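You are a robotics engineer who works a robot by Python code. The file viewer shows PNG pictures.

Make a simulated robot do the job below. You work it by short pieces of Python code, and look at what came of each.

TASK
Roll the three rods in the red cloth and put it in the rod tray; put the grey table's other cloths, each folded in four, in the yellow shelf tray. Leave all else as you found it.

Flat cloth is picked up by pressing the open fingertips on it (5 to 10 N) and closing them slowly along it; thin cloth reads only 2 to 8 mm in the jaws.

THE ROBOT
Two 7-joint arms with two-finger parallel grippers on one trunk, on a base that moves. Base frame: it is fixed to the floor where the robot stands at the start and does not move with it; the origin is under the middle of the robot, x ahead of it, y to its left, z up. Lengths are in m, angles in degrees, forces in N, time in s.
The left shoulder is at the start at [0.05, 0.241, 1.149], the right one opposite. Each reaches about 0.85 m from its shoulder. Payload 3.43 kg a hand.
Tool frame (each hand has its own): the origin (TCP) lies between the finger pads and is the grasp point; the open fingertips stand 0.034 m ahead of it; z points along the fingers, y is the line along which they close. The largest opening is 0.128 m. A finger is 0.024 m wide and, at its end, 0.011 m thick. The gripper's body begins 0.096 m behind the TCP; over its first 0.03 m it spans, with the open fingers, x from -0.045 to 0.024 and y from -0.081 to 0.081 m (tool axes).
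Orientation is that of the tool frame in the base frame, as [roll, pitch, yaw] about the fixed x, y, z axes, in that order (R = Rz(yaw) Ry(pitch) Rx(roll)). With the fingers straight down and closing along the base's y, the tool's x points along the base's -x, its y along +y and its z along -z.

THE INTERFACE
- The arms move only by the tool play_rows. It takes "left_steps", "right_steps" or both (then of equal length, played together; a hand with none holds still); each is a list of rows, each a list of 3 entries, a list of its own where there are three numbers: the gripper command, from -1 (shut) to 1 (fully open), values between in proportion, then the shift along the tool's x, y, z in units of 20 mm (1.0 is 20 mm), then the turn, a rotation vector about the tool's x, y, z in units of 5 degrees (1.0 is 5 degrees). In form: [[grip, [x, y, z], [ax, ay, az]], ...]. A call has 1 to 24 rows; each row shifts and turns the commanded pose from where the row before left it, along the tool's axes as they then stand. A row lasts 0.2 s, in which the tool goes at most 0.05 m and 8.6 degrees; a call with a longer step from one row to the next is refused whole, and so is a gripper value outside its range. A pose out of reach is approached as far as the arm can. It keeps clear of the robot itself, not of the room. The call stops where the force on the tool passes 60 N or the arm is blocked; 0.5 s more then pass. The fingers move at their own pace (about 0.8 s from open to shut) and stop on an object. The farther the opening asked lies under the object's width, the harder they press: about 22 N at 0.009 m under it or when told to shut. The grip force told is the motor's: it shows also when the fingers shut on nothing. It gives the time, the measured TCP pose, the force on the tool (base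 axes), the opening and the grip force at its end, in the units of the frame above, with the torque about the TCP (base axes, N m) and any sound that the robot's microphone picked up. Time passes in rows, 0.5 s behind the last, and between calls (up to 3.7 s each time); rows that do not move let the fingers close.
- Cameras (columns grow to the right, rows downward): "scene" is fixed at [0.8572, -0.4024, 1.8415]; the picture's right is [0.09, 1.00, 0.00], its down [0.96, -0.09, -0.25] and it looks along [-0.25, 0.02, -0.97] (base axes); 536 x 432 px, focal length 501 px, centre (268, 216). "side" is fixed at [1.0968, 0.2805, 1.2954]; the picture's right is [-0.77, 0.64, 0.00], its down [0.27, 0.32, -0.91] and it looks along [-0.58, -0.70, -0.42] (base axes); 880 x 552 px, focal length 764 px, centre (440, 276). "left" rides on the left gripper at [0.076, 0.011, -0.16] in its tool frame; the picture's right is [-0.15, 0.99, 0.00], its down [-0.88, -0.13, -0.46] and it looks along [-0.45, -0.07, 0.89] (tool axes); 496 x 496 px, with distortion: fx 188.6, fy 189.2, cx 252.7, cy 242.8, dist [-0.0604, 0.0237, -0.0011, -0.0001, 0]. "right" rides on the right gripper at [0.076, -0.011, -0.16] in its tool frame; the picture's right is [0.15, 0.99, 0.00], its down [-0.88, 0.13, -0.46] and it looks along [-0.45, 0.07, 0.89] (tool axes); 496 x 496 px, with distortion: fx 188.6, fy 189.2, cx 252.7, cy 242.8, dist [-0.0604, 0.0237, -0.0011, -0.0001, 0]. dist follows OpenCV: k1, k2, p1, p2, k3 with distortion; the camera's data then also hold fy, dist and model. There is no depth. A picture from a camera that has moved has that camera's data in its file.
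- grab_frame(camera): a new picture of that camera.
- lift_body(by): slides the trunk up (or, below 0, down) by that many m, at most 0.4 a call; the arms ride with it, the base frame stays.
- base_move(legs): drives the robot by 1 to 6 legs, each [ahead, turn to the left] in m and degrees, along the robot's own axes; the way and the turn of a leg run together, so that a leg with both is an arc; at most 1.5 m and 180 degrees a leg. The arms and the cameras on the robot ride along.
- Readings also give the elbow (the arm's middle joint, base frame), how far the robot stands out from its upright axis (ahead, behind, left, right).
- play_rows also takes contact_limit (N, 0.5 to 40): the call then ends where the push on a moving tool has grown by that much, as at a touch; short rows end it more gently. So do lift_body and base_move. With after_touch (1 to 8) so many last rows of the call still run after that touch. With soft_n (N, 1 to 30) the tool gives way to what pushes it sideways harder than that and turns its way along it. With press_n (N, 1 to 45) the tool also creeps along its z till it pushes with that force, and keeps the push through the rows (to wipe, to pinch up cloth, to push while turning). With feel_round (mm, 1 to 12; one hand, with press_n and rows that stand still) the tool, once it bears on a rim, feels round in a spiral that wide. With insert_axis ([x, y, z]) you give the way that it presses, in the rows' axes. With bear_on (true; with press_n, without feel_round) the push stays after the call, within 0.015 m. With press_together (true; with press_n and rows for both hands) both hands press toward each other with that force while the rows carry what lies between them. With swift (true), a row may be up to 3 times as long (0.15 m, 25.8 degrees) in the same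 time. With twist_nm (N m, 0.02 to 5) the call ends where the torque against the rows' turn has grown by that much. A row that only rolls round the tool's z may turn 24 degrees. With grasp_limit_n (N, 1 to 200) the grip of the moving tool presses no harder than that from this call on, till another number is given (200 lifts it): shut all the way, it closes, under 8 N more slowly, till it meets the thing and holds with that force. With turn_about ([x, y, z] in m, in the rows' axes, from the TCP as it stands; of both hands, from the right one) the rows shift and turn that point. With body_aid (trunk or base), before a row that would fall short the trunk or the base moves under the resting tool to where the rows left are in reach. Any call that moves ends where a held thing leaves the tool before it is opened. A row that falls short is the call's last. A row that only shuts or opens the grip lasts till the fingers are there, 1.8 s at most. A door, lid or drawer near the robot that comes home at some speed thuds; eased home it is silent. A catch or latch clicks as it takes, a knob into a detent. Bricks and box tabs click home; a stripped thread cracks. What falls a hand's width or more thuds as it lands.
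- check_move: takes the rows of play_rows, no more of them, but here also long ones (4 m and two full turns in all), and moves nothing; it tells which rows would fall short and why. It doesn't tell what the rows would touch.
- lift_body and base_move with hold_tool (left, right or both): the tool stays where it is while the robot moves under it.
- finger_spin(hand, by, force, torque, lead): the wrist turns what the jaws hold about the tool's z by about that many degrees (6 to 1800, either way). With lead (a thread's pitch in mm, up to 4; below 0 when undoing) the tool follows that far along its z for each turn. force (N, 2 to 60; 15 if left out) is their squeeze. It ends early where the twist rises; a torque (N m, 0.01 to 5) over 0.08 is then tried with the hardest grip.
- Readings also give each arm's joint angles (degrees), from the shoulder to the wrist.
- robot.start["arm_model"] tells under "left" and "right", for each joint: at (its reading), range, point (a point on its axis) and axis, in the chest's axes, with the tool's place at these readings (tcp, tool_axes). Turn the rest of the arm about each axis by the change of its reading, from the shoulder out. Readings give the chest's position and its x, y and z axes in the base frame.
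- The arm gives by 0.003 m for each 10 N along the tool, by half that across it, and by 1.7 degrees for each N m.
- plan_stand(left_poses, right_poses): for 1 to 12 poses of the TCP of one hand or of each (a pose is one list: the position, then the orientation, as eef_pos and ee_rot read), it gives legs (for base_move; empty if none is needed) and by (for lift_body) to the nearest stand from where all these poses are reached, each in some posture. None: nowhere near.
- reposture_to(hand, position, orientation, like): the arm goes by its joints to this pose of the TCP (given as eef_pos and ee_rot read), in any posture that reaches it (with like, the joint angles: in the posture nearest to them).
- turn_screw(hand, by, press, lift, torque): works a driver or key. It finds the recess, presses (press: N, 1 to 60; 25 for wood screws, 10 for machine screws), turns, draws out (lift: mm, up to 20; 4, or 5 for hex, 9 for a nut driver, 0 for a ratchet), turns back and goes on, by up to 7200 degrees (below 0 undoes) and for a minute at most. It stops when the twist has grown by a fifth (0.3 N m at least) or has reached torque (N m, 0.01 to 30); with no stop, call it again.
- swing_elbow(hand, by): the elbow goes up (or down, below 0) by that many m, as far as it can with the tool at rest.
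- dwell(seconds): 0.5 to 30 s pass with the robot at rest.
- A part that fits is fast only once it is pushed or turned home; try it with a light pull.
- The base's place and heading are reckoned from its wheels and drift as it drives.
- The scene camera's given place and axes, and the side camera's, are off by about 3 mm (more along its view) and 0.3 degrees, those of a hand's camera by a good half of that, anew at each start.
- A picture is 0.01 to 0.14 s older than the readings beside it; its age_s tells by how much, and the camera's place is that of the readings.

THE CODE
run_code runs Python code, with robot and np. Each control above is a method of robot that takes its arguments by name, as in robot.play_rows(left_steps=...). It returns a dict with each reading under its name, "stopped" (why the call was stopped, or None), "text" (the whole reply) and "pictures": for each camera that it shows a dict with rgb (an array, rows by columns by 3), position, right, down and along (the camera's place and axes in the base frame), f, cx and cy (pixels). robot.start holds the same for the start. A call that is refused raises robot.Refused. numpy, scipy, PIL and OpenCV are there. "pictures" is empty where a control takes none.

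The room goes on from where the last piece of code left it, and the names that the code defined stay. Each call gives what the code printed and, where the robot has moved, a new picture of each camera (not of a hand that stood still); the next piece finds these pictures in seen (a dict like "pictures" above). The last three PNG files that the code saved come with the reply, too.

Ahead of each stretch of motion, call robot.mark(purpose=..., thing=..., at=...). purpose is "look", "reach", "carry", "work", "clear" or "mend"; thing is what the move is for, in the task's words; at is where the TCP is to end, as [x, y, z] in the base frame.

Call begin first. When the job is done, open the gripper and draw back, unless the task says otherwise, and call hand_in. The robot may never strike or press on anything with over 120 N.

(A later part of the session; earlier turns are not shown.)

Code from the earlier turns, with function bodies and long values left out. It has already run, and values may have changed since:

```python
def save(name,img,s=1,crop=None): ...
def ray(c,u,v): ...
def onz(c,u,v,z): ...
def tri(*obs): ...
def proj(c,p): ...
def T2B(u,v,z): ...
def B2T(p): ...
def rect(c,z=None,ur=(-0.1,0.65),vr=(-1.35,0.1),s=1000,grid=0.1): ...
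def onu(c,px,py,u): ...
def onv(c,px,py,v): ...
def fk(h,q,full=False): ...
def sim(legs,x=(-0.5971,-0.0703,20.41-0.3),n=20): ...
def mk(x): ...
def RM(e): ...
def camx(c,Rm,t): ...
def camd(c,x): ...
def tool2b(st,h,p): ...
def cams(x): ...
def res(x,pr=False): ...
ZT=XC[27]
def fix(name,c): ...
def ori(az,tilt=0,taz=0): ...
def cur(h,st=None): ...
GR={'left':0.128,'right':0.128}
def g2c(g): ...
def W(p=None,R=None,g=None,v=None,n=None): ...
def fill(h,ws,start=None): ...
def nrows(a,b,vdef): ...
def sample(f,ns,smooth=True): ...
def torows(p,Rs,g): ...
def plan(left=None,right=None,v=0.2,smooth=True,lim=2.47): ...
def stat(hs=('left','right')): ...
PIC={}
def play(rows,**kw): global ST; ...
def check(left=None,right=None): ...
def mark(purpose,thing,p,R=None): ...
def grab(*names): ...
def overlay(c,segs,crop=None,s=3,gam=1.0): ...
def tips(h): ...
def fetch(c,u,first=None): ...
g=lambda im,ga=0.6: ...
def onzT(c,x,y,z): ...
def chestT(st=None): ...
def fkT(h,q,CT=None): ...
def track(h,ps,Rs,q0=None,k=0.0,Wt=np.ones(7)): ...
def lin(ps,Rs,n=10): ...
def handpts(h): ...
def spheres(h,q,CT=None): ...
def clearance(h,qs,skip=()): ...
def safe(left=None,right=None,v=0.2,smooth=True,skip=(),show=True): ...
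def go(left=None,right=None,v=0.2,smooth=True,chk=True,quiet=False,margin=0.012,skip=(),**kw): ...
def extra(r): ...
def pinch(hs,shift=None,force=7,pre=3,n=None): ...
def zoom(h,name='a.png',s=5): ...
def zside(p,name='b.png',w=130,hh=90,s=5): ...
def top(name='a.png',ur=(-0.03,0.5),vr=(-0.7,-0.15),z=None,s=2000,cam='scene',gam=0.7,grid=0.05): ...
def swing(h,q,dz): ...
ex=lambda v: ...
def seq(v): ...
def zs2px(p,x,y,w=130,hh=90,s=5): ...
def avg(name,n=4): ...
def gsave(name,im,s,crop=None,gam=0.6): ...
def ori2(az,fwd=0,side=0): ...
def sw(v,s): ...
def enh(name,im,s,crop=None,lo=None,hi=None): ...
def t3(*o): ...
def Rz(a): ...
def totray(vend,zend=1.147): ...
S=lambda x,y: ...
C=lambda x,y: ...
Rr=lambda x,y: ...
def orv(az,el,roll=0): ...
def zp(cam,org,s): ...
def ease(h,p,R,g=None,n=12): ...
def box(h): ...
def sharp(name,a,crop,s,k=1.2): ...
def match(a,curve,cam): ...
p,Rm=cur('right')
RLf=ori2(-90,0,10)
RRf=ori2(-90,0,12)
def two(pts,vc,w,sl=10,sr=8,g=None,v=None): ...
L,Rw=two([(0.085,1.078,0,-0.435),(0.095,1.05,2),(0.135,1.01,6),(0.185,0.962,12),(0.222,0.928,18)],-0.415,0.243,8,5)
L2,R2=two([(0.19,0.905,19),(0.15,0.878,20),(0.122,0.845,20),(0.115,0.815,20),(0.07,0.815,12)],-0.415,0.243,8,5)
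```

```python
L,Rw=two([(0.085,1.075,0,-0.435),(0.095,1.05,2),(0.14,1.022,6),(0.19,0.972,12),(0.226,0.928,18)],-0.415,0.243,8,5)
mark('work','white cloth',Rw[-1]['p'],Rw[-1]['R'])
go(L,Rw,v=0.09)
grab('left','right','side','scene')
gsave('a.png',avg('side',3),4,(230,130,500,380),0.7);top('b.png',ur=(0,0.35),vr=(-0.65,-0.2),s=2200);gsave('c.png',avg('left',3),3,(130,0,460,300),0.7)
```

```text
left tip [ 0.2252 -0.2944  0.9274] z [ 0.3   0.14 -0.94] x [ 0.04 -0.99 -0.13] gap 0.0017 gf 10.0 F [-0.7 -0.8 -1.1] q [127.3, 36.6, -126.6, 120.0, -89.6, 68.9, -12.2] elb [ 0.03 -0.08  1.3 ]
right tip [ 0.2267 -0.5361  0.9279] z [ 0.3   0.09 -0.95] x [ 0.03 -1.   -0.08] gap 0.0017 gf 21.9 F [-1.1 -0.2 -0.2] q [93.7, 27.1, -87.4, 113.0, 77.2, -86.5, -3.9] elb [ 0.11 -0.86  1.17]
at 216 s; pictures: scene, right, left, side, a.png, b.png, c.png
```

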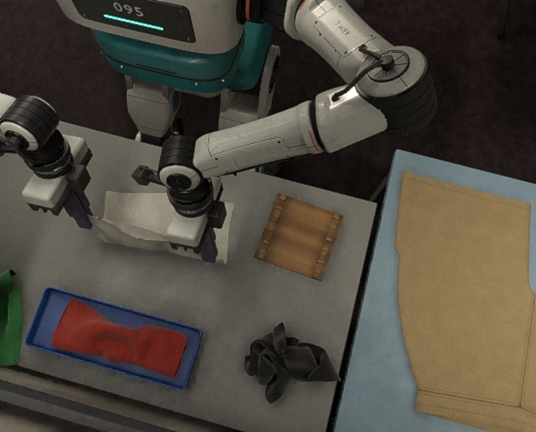

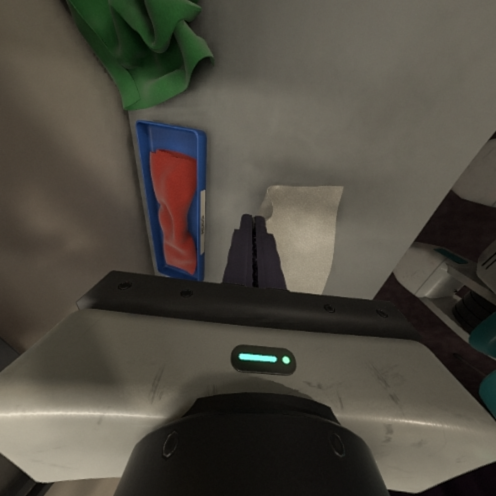

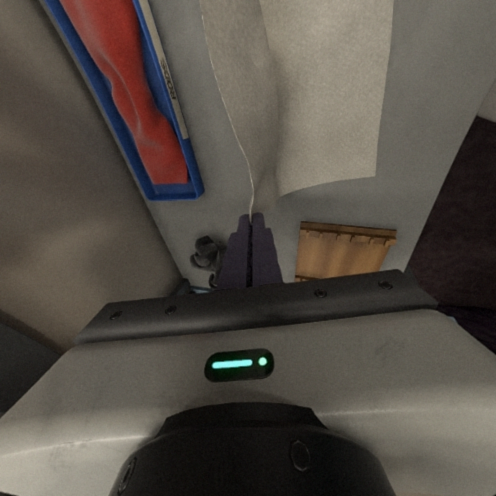

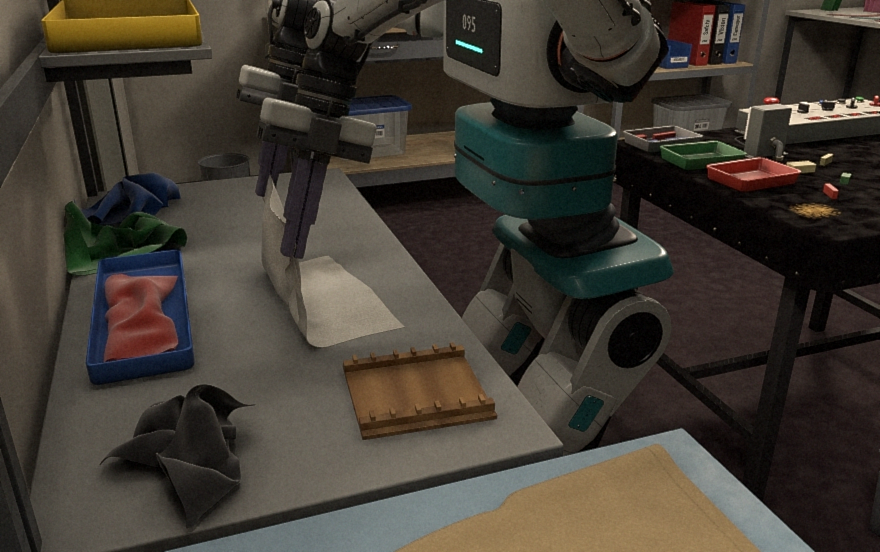

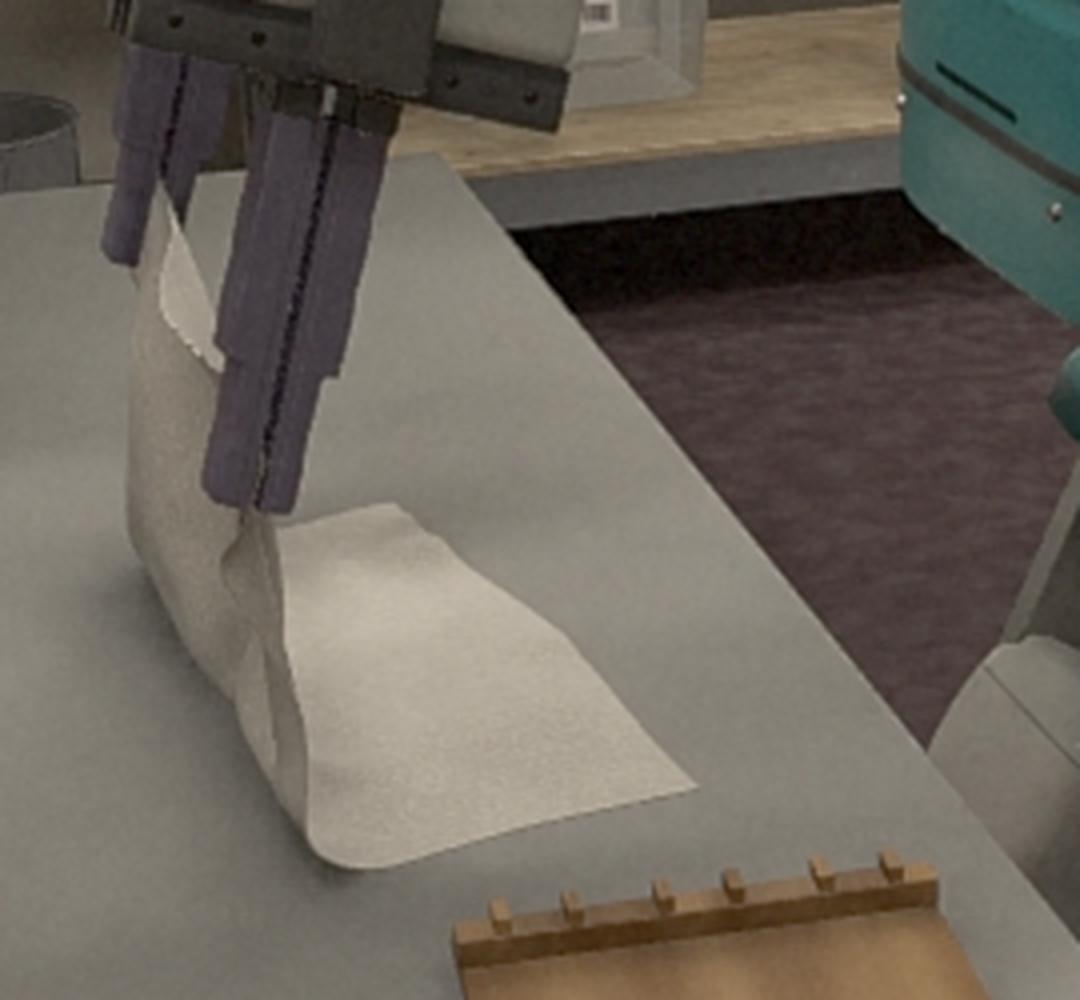

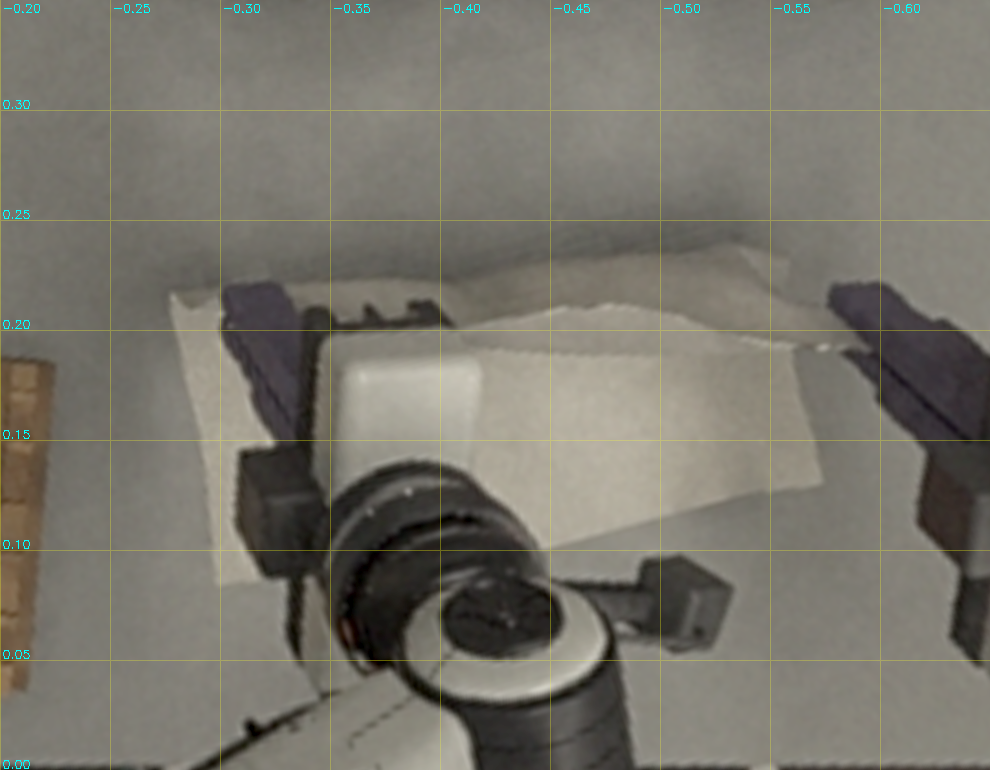

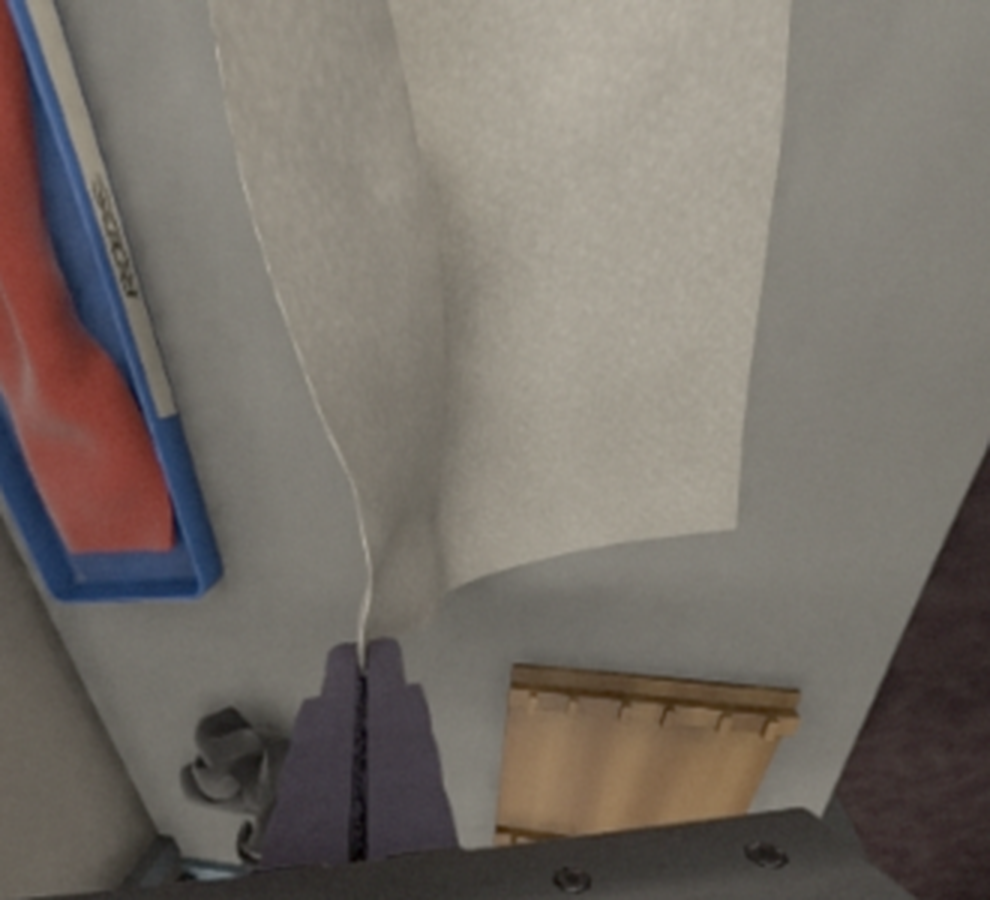

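```python
Dc=np.array([0.085,-0.299,0]);Cc=np.array([0.130,-0.573,0])
print(B2T(onz(PIC['left'],130+737/3,528/3,ZT+0.003)),B2T(onz(PIC['right'],343,186,ZT+0.003)),B2T(onz(PIC['side'],230+697/4,130+787/4,ZT+0.003)))
e_=(Cc-Dc)/np.linalg.norm(Cc-Dc);n_=np.array([-e_[1],e_[0],0]);yaw=np.degrees(np.arctan2(n_[1],n_[0]));print(e_,n_,yaw)
def foldpts(pl,pr,fw,yw,g=None,sl=8,sr=5,el=0.014,er=0.017,v=None):
    L=[W(Dc+el*e_+a*n_+[0,0,z],Rz(y)@ori2(-90,f,sl),g,v) for (a,z),f,y in zip(pl,fw,yw)]
    Rw=[W(Cc-er*e_+a*n_+[0,0,z],Rz(y)@ori2(-90,f,sr),g,v) for (a,z),f,y in zip(pr,fw,yw)]
    return L,Rw
L,Rw=foldpts([(0.10,0.905),(0.06,0.877),(0.031,0.845),(0.023,0.818)],[(0.088,0.90),(0.063,0.872),(0.04,0.842),(0.032,0.818)],[19,20,20,20],[5,8,yaw,yaw])
print([np.linalg.norm(a['p']-b['p']).round(4) for a,b in zip(L,Rw)])
mark('work','white cloth',Rw[-1]['p'],Rw[-1]['R'])
go(L,Rw,v=0.08,skip=('table',))
grab('left','right','side','scene')
gsave('a.png',avg('side',3),4,(250,170,520,380),0.7);gsave('b.png',avg('right',3),4,(130,100,380,300),0.7);gsave('c.png',avg('left',3),3,(60,0,400,300),0.7)
```

```text
[ 0.0825 -0.2984  0.7995] [ 0.1313 -0.5757  0.7995] [ 0.0842 -0.296   0.7995]
[ 0.1621 -0.9868  0.    ] [0.9868 0.1621 0.    ] 9.326630858361815
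[np.float64(0.247), np.float64(0.2467), np.float64(0.2469), np.float64(0.2468)]
left tip [ 0.1104 -0.3082  0.8181] z [ 0.32  0.19 -0.93] x [ 0.2  -0.97 -0.13] gap 0.0017 gf 10.7 F [-1.1  0.1 -0.8] q [109.9, 29.4, -129.9, 139.9, -116.7, 75.0, 33.4] elb [ 0.08 -0.11  1.23]
right tip [ 0.1585 -0.5504  0.8175] z [ 0.32  0.14 -0.94] x [ 0.19 -0.98 -0.08] gap 0.0017 gf 22.3 F [ 0.2 -0.6  0.4] q [81.2, 32.8, -98.5, 128.4, 55.7, -79.2, 0.6] elb [ 0.09 -0.89  1.1 ]
at 219 s; pictures: scene, right, left, side, a.png, b.png, c.png
```

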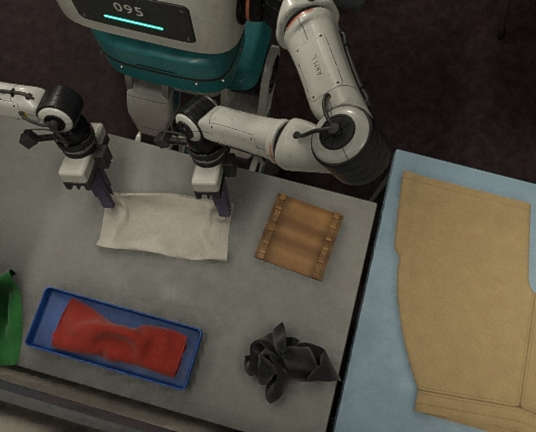

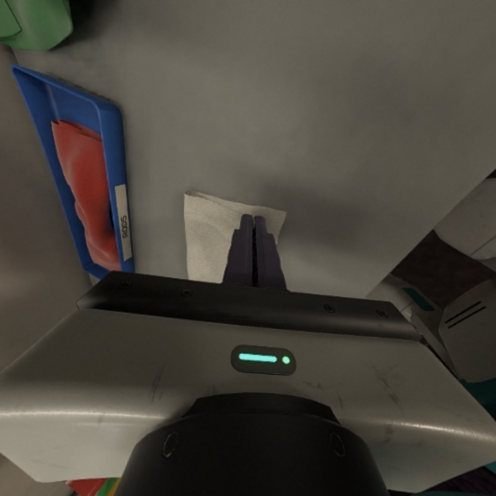

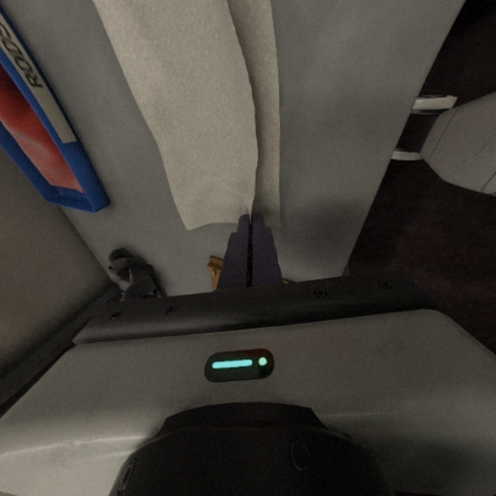

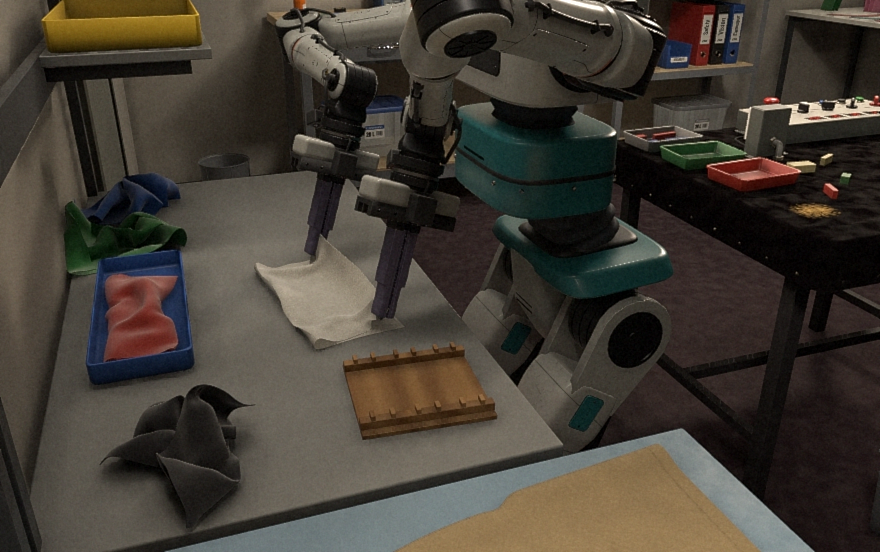

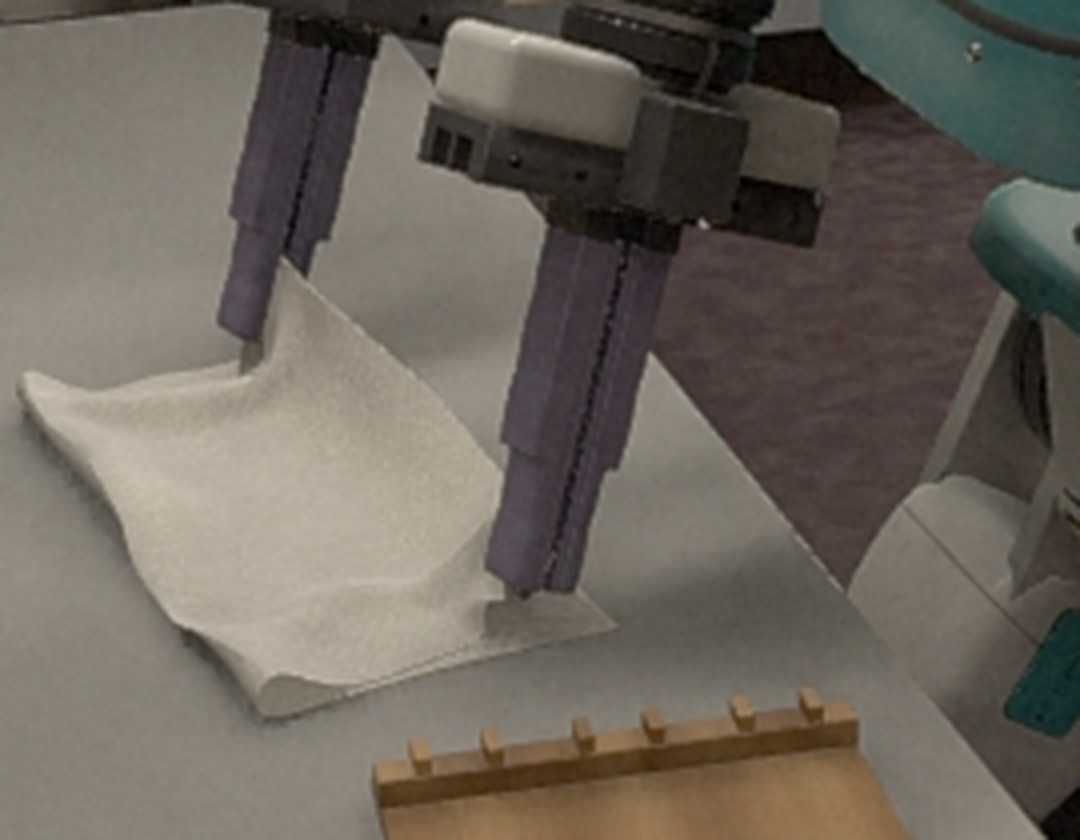

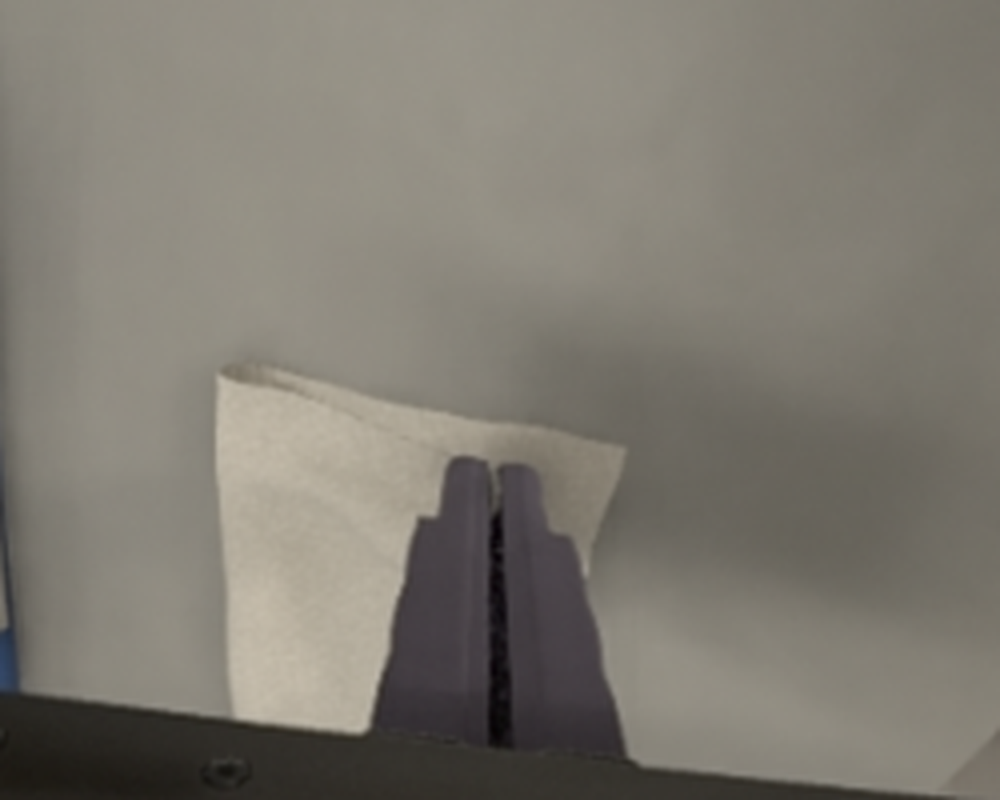

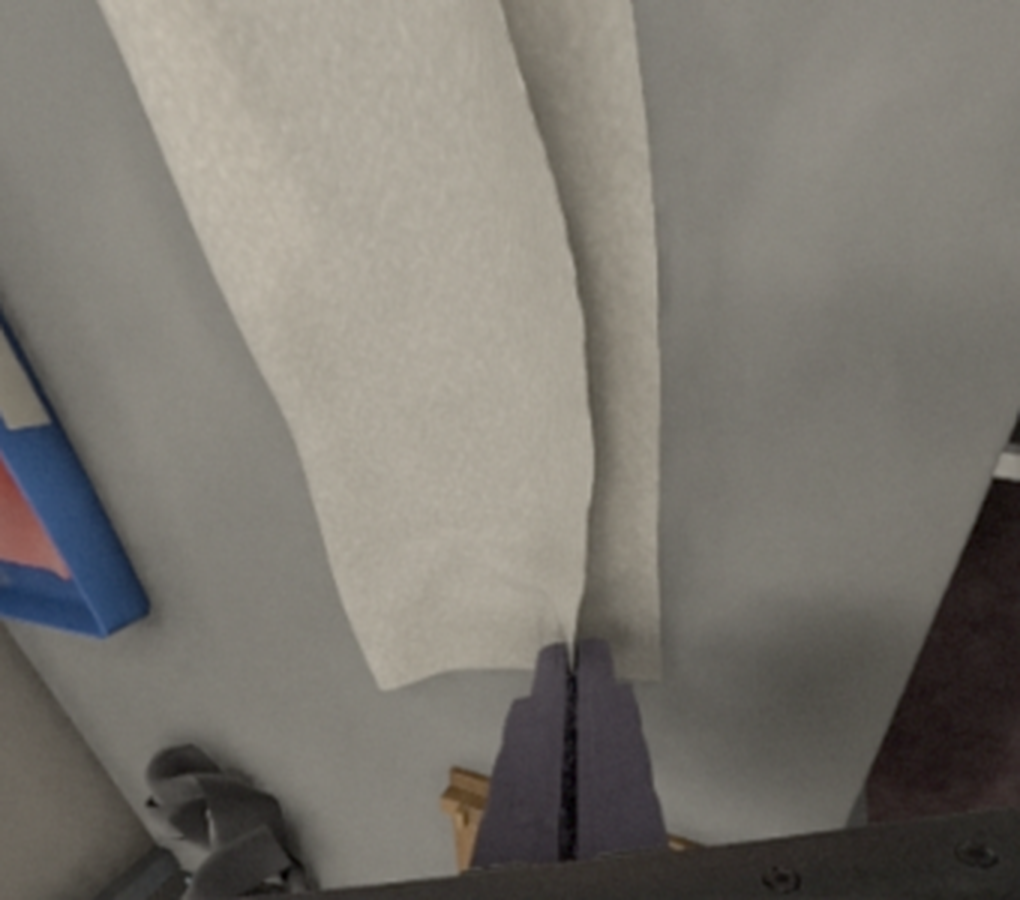

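```python
pl,Rl=cur('left');pr,Rr_=cur('right');Zv=np.array([0,0,1.])
def at(p,z): return np.array([p[0],p[1],z])
L=[W(at(pl-0.004*n_,0.8165),None,0.02,n=2),W(at(pl-0.048*n_,0.8135),Rz(yaw)@ori2(-90,12,6),v=0.06),W(at(pl-0.05*n_+[0,0.02,0],0.86),Rz(5)@ori2(-90,8,0),v=0.15),W((0.09,-0.22,0.92),ori2(-90,0,-20),0.04)]
Rw=[W(at(pr-0.004*n_,0.8165),None,0.02,n=2),W(at(pr-0.055*n_,0.8135),Rz(yaw)@ori2(-90,12,4),v=0.06),W(at(pr-0.05*n_,0.86),Rz(yaw)@ori2(-115,8,4),v=0.15),W(at(Cc+0.064*n_-0.02*e_,0.87),Rz(yaw)@ori2(180,0,4.5),0.055)]
safe(L,Rw,skip=('table',));mark('clear','white cloth',Rw[-1]['p'],Rw[-1]['R'])
go(L,Rw,skip=('table',))
grab('left','right','side','scene')
gsave('a.png',avg('side',3),4,(230,200,470,380),0.7);top('b.png',ur=(0,0.35),vr=(-0.65,-0.2),s=2200);gsave('c.png',avg('right',3),4,(130,80,400,300),0.7)
```

```text
left 20 rows; end q [ 125.   86. -121.  128.  -70.   79.  -51.] elbow [-0.15  0.05  1.16] {}
right 20 rows; end q [ 79.  25. -79. 103.  83. -94.  68.] elbow [ 0.11 -0.85  1.1 ] {'shelf': (0.048, 19, 'arm')}
Traceback (most recent call last):
  File "code95", line 6, in <module>
    go(L,Rw,skip=('table',))
    ~~^^^^^^^^^^^^^^^^^^^^^^
  File "code23", line 13, in go
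    if 'every row is in reach' not in c['text']: raise RuntimeError('rows %d..%d of %d: '%(a,b,n)+c['text'])
                                                 ^^^^^^^^^^^^^^^^^^^^^^^^^^^^^^^^^^^^^^^^^^^^^^^^^^^^^^^^^^^
RuntimeError: rows 0..20 of 20: left hand would fall short: row 9, 10, 11 (row 9: joint 4 at its end (1 is at the shoulder); short by 0.008 m and 1.0 degrees; another posture of the arm reaches the last pose; with body_aid the robot looks for a place from which the rows are in reach)
at 219 s; pictures: scene, side
```

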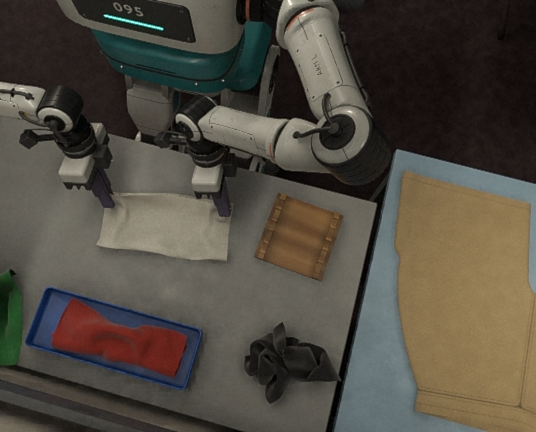

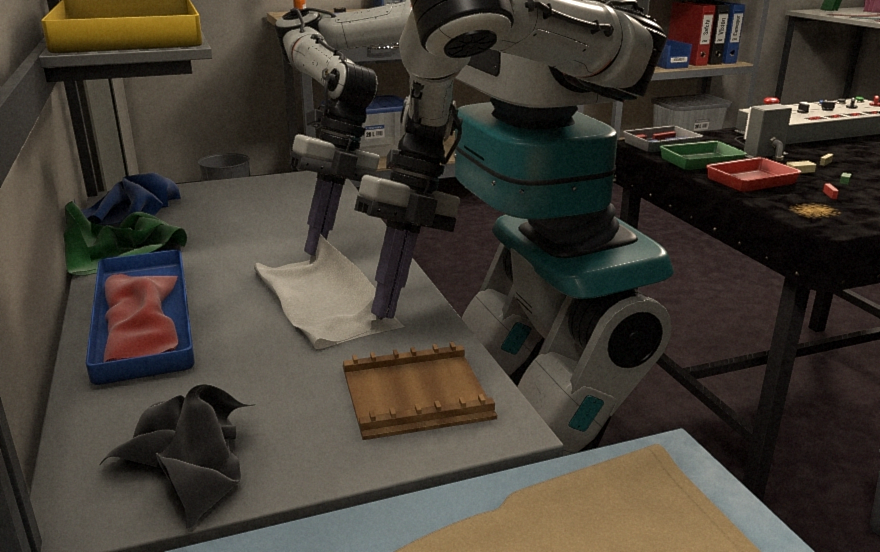

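```python
L=[W(at(pl-0.004*n_,0.8165),Rz(yaw)@ori2(-90,17,7),0.02,n=2),W(at(pl-0.044*n_,0.8135),Rz(yaw)@ori2(-90,4,4),v=0.06),W(at(pl-0.04*n_+[0,0.025,0],0.86),Rz(5)@ori2(-90,0,-4),v=0.15),W((0.09,-0.22,0.92),ori2(-90,0,-20),0.04)]
go(L,Rw,skip=('table',))
grab('left','right','side','scene')
gsave('a.png',avg('side',3),4,(230,200,470,380),0.7);top('b.png',ur=(0,0.35),vr=(-0.65,-0.2),s=2200);gsave('c.png',avg('right',3),4,(130,80,400,300),0.7)
```

```text
left tip [ 0.0904 -0.2196  0.9196] z [-0.   -0.35 -0.94] x [ 0.   -0.94  0.35] gap 0.0398 gf 0.0 F [-0.9  0.2 -0.7] q [121.1, 86.1, -117.4, 127.3, -70.3, 78.8, -51.3] elb [-0.15  0.05  1.16]
right tip [ 0.1898 -0.5432  0.8701] z [-0.01  0.08 -1.  ] x [-0.99 -0.17  0.  ] gap 0.0546 gf 0.0 F [-0.7 -1.1 -0.2] q [81.4, 25.6, -81.8, 103.0, 85.2, -92.0, 67.8] elb [ 0.11 -0.85  1.11]
at 224 s; pictures: scene, right, left, side, a.png, b.png, c.png
```

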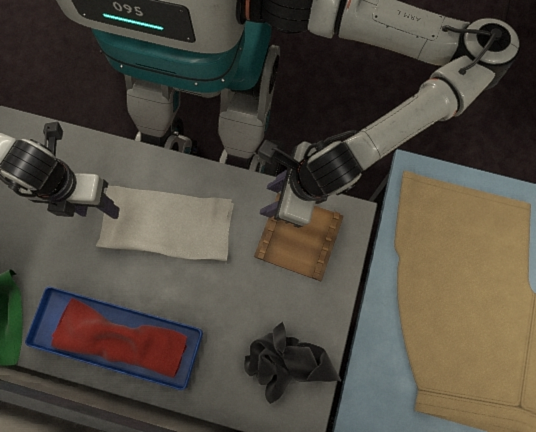

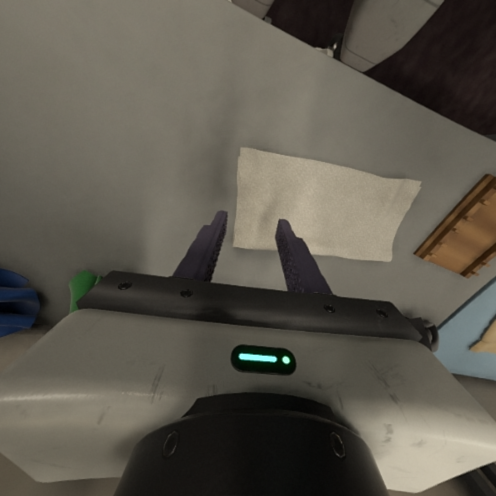

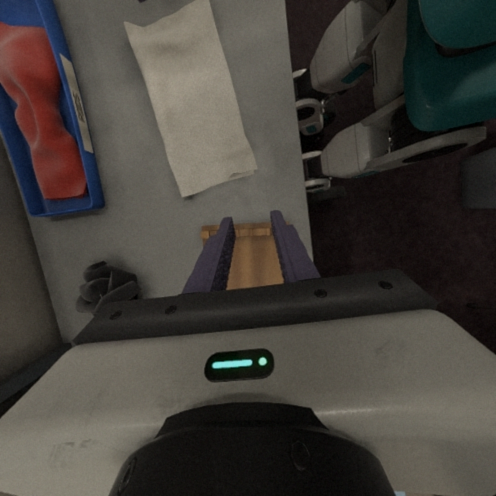

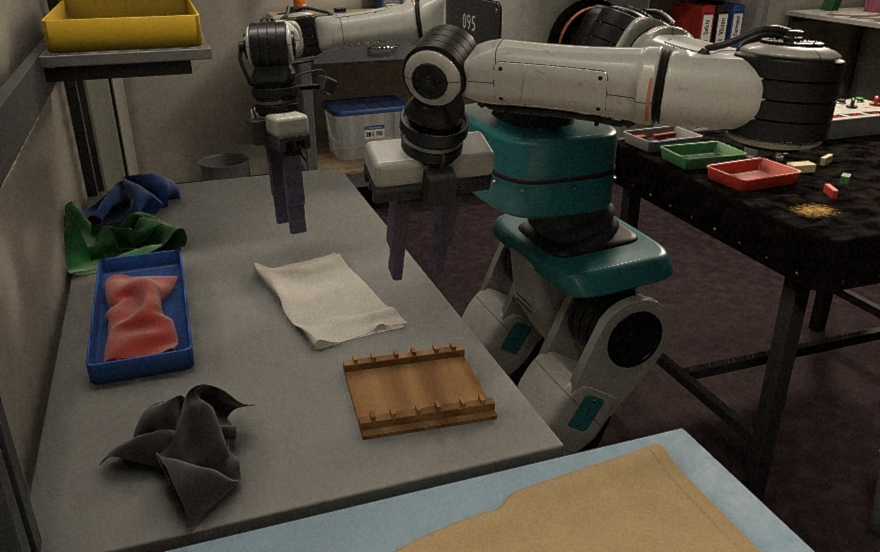

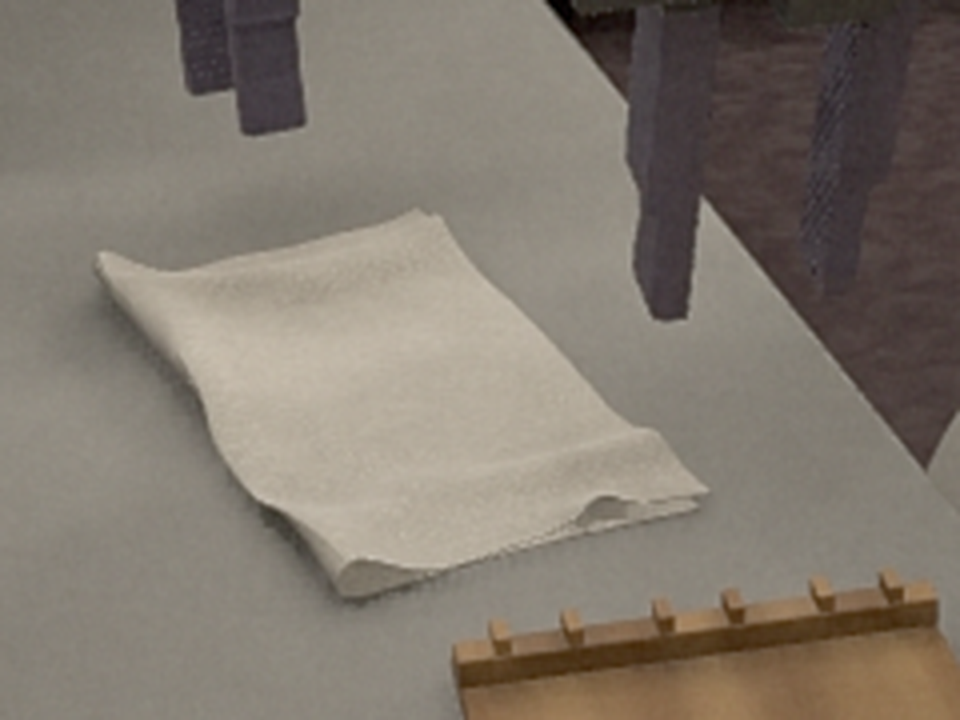

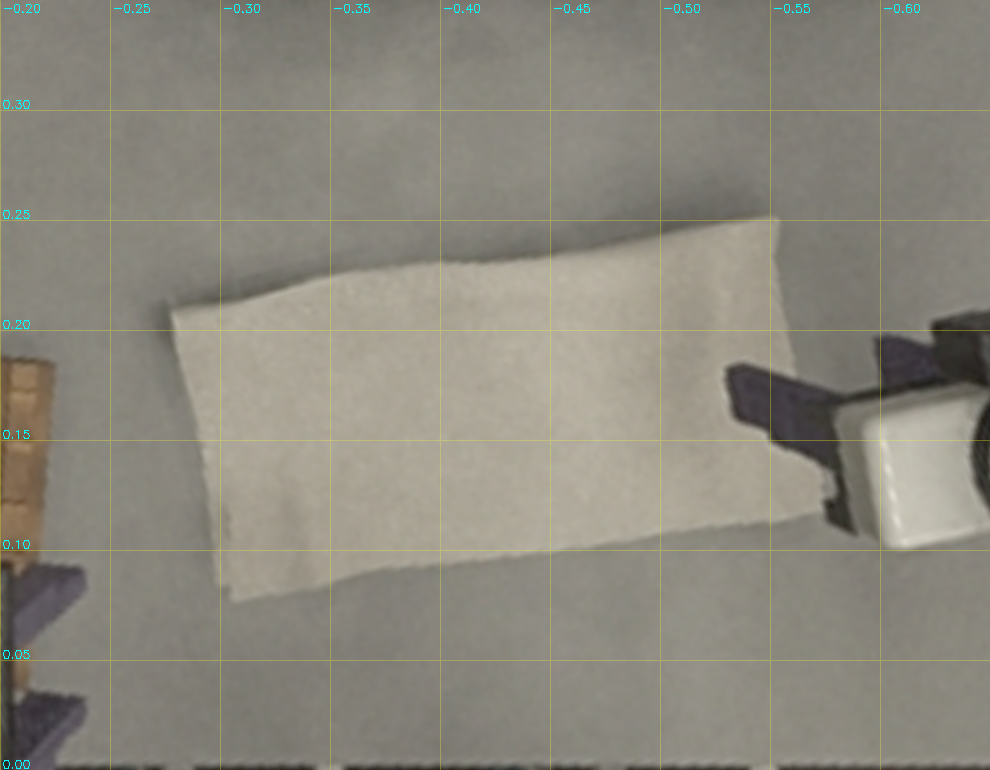

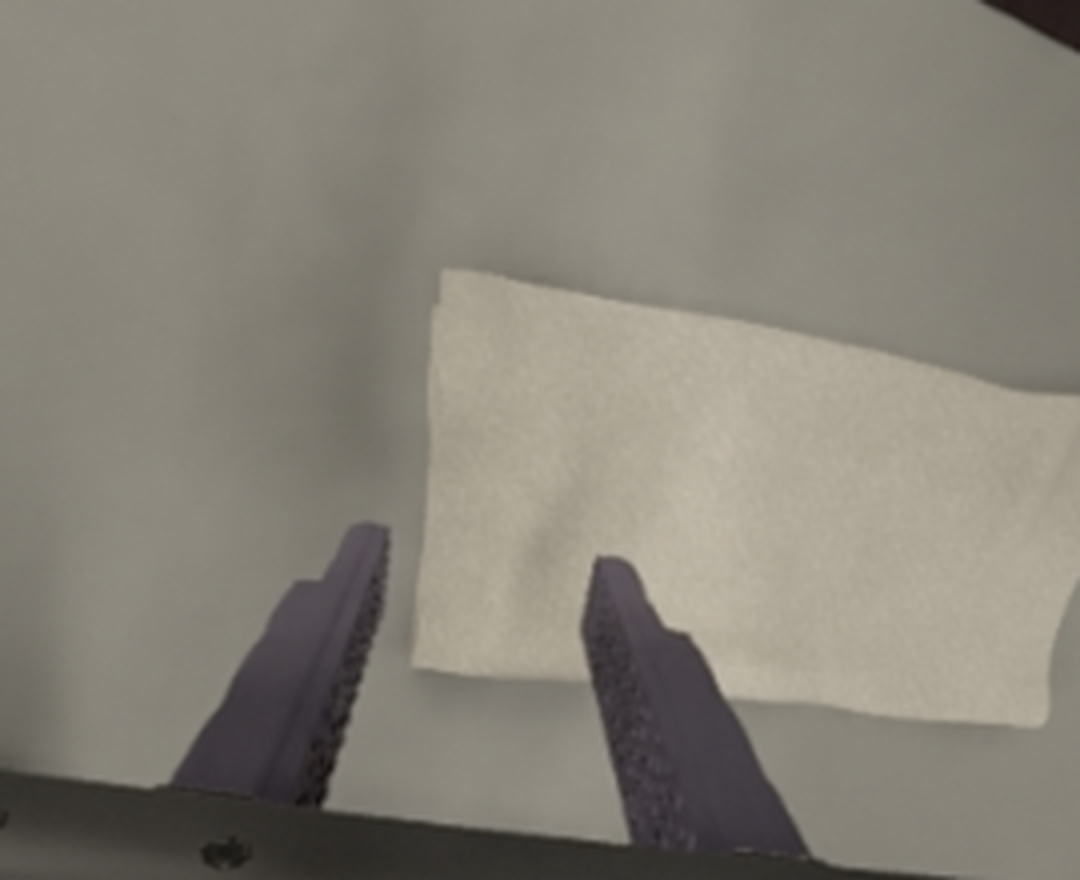

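```python
E=[B2T(onz(PIC['right'],130+x/4,80+y/4,ZT+0.003)) for x,y in [(442,270),(433,307),(429,400),(428,470),(423,560),(413,667)]]
print(np.round(E,4))
def epinch(h,dirn,t0,t1,Rfun,force=7,pre=4,gend=0.012,step=0.0055,keep=1.0):
    "edge pinch: press, then close with the inner finger standing still; dirn = inward"
    p,Rm=cur(h);g0=GR[h];n=int(np.ceil((g0-gend)/step));gs=np.linspace(g0,gend,n+1)[1:];ws=[]
    for i,g in enumerate(gs):
        gl=g0 if i==0 else gs[i-1];f=(g0-gl)/(g0-gend)
        ws.append(W(p+keep*np.array(dirn)*((g0-gl)/2+0.0013),Rfun(t0+(t1-t0)*f),g,n=1))
    ws.append(W(p+keep*np.array(dirn)*((g0-gend)/2+0.0013),Rfun(t1),0.0,n=1));ws.append(W(p+keep*np.array(dirn)*((g0-gend)/2+0.003),None,0.0,n=1));ws.append(W(None,None,0.0,n=1))
    rows,SM=plan(**{h:ws},smooth=False);rows[h]=[[g2c(g0),[0,0,0],[0,0,0]]]*pre+rows[h]
    r=play(rows,press_n=force);GR[h]=0.0;stat([h]);return r
Ec=np.array([0.186,np.interp(0.186,[x[0] for x in E],[x[1] for x in E]),0]);print(Ec)
Rf=lambda t:Rz(yaw)@ori2(180,0,t)
ctr=Ec-e_*(0.025-0.004)
mark('reach','white cloth',at(ctr,0.8035),Rf(4.7))
go(None,[W(at(ctr,0.83),Rf(4.7),0.05,v=0.12),W(at(ctr,0.8055),v=0.06)],skip=('table',))
gsave('c.png',avg('right',3),5,(160,120,360,300),0.7)
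```

```text
[[ 0.1205 -0.5755  0.7995]
 [ 0.1317 -0.5752  0.7995]
 [ 0.1597 -0.5684  0.7995]
 [ 0.1824 -0.5622  0.7995]
 [ 0.2149 -0.5548  0.7995]
 [ 0.259  -0.5464  0.7995]]
[ 0.186  -0.5614  0.    ]
right tip [ 0.1831 -0.5409  0.8051] z [-0.01  0.08 -1.  ] x [-0.99 -0.16  0.  ] gap 0.0518 gf 0.2 F [-0.3 -1.3  0.3] q [74.9, 25.4, -86.0, 102.7, 77.8, -86.4, 68.2] elb [ 0.1  -0.85  1.08]
at 225 s; pictures: scene, right, side, c.png
```

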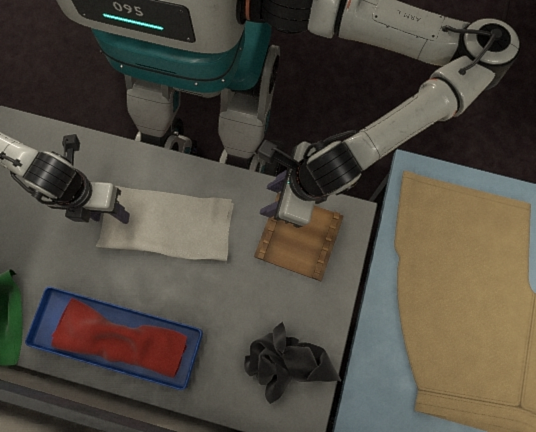

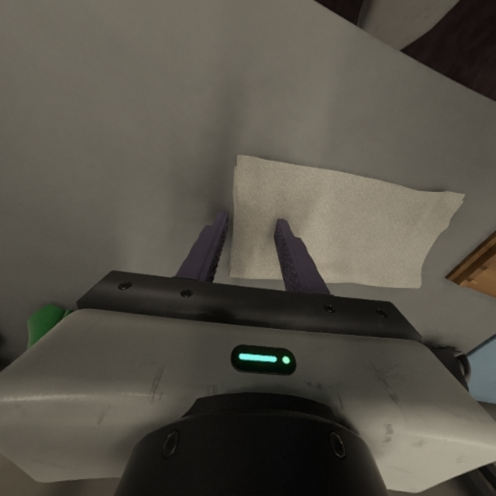

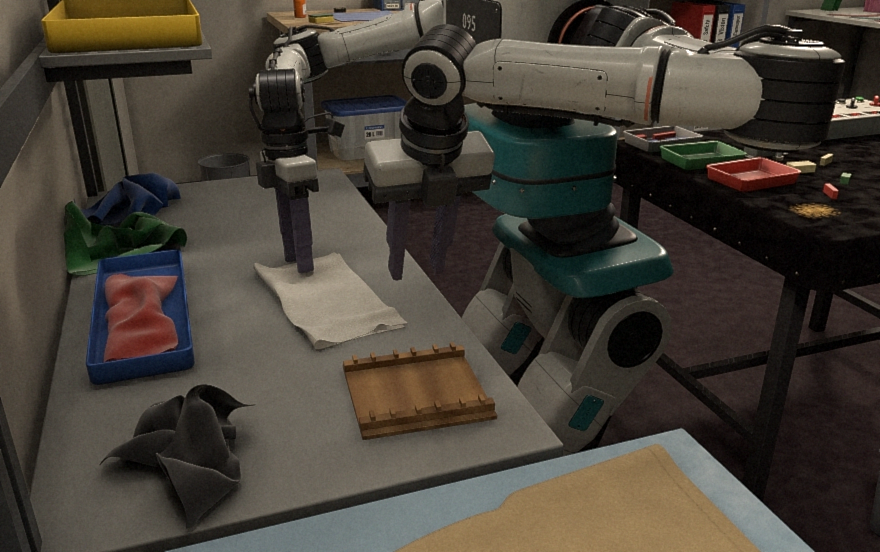

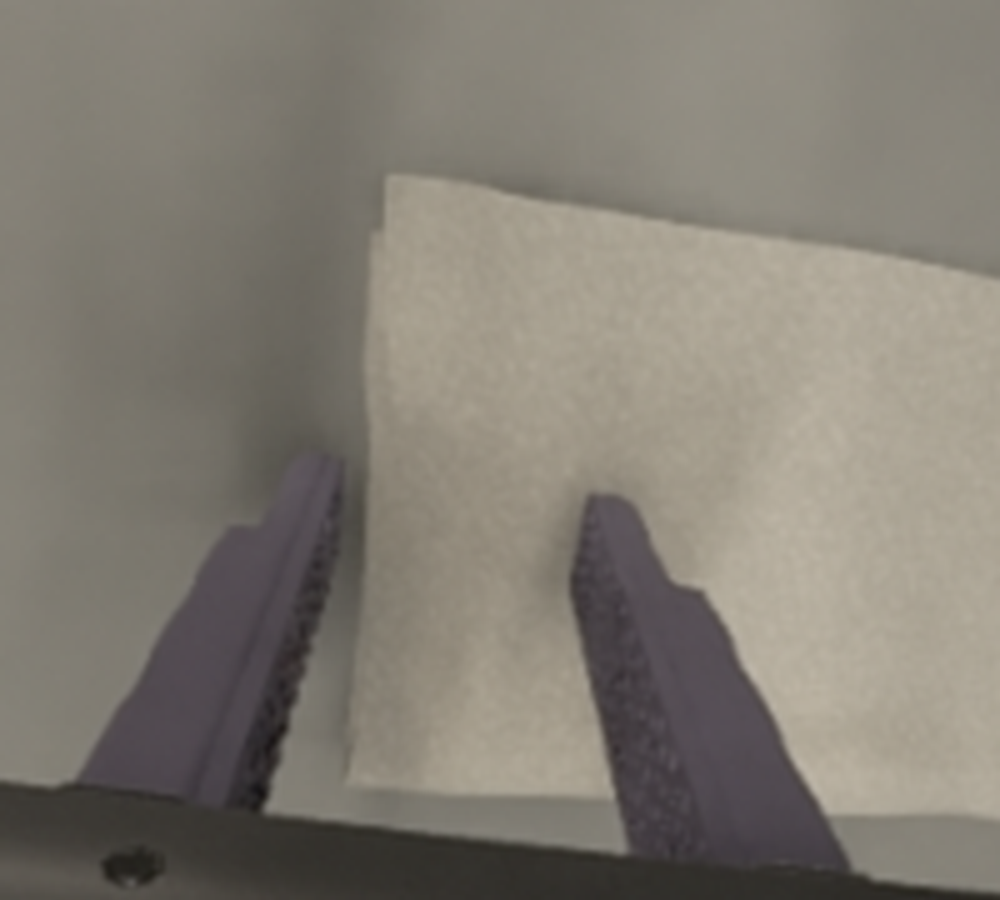

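```python
mark('reach','white cloth',at(ctr-0.02*e_,0.802),Rf(7))
r=epinch('right',-e_,4.7,7.0,Rf)
gsave('c.png',avg('right',3),6,(180,140,340,300),0.7);gsave('a.png',avg('side',3),6,(230,220,400,340),0.7)
```

```text
right tip [ 0.1797 -0.5183  0.8027] z [-0.01  0.13 -0.99] x [-0.99 -0.16 -0.01] gap 0.0025 gf 21.5 F [ 0.4 -2.1  8.2] q [73.4, 24.0, -85.1, 102.1, 77.1, -84.3, 68.9] elb [ 0.1  -0.84  1.07]
at 228 s; pictures: scene, right, side, c.png, a.png
```

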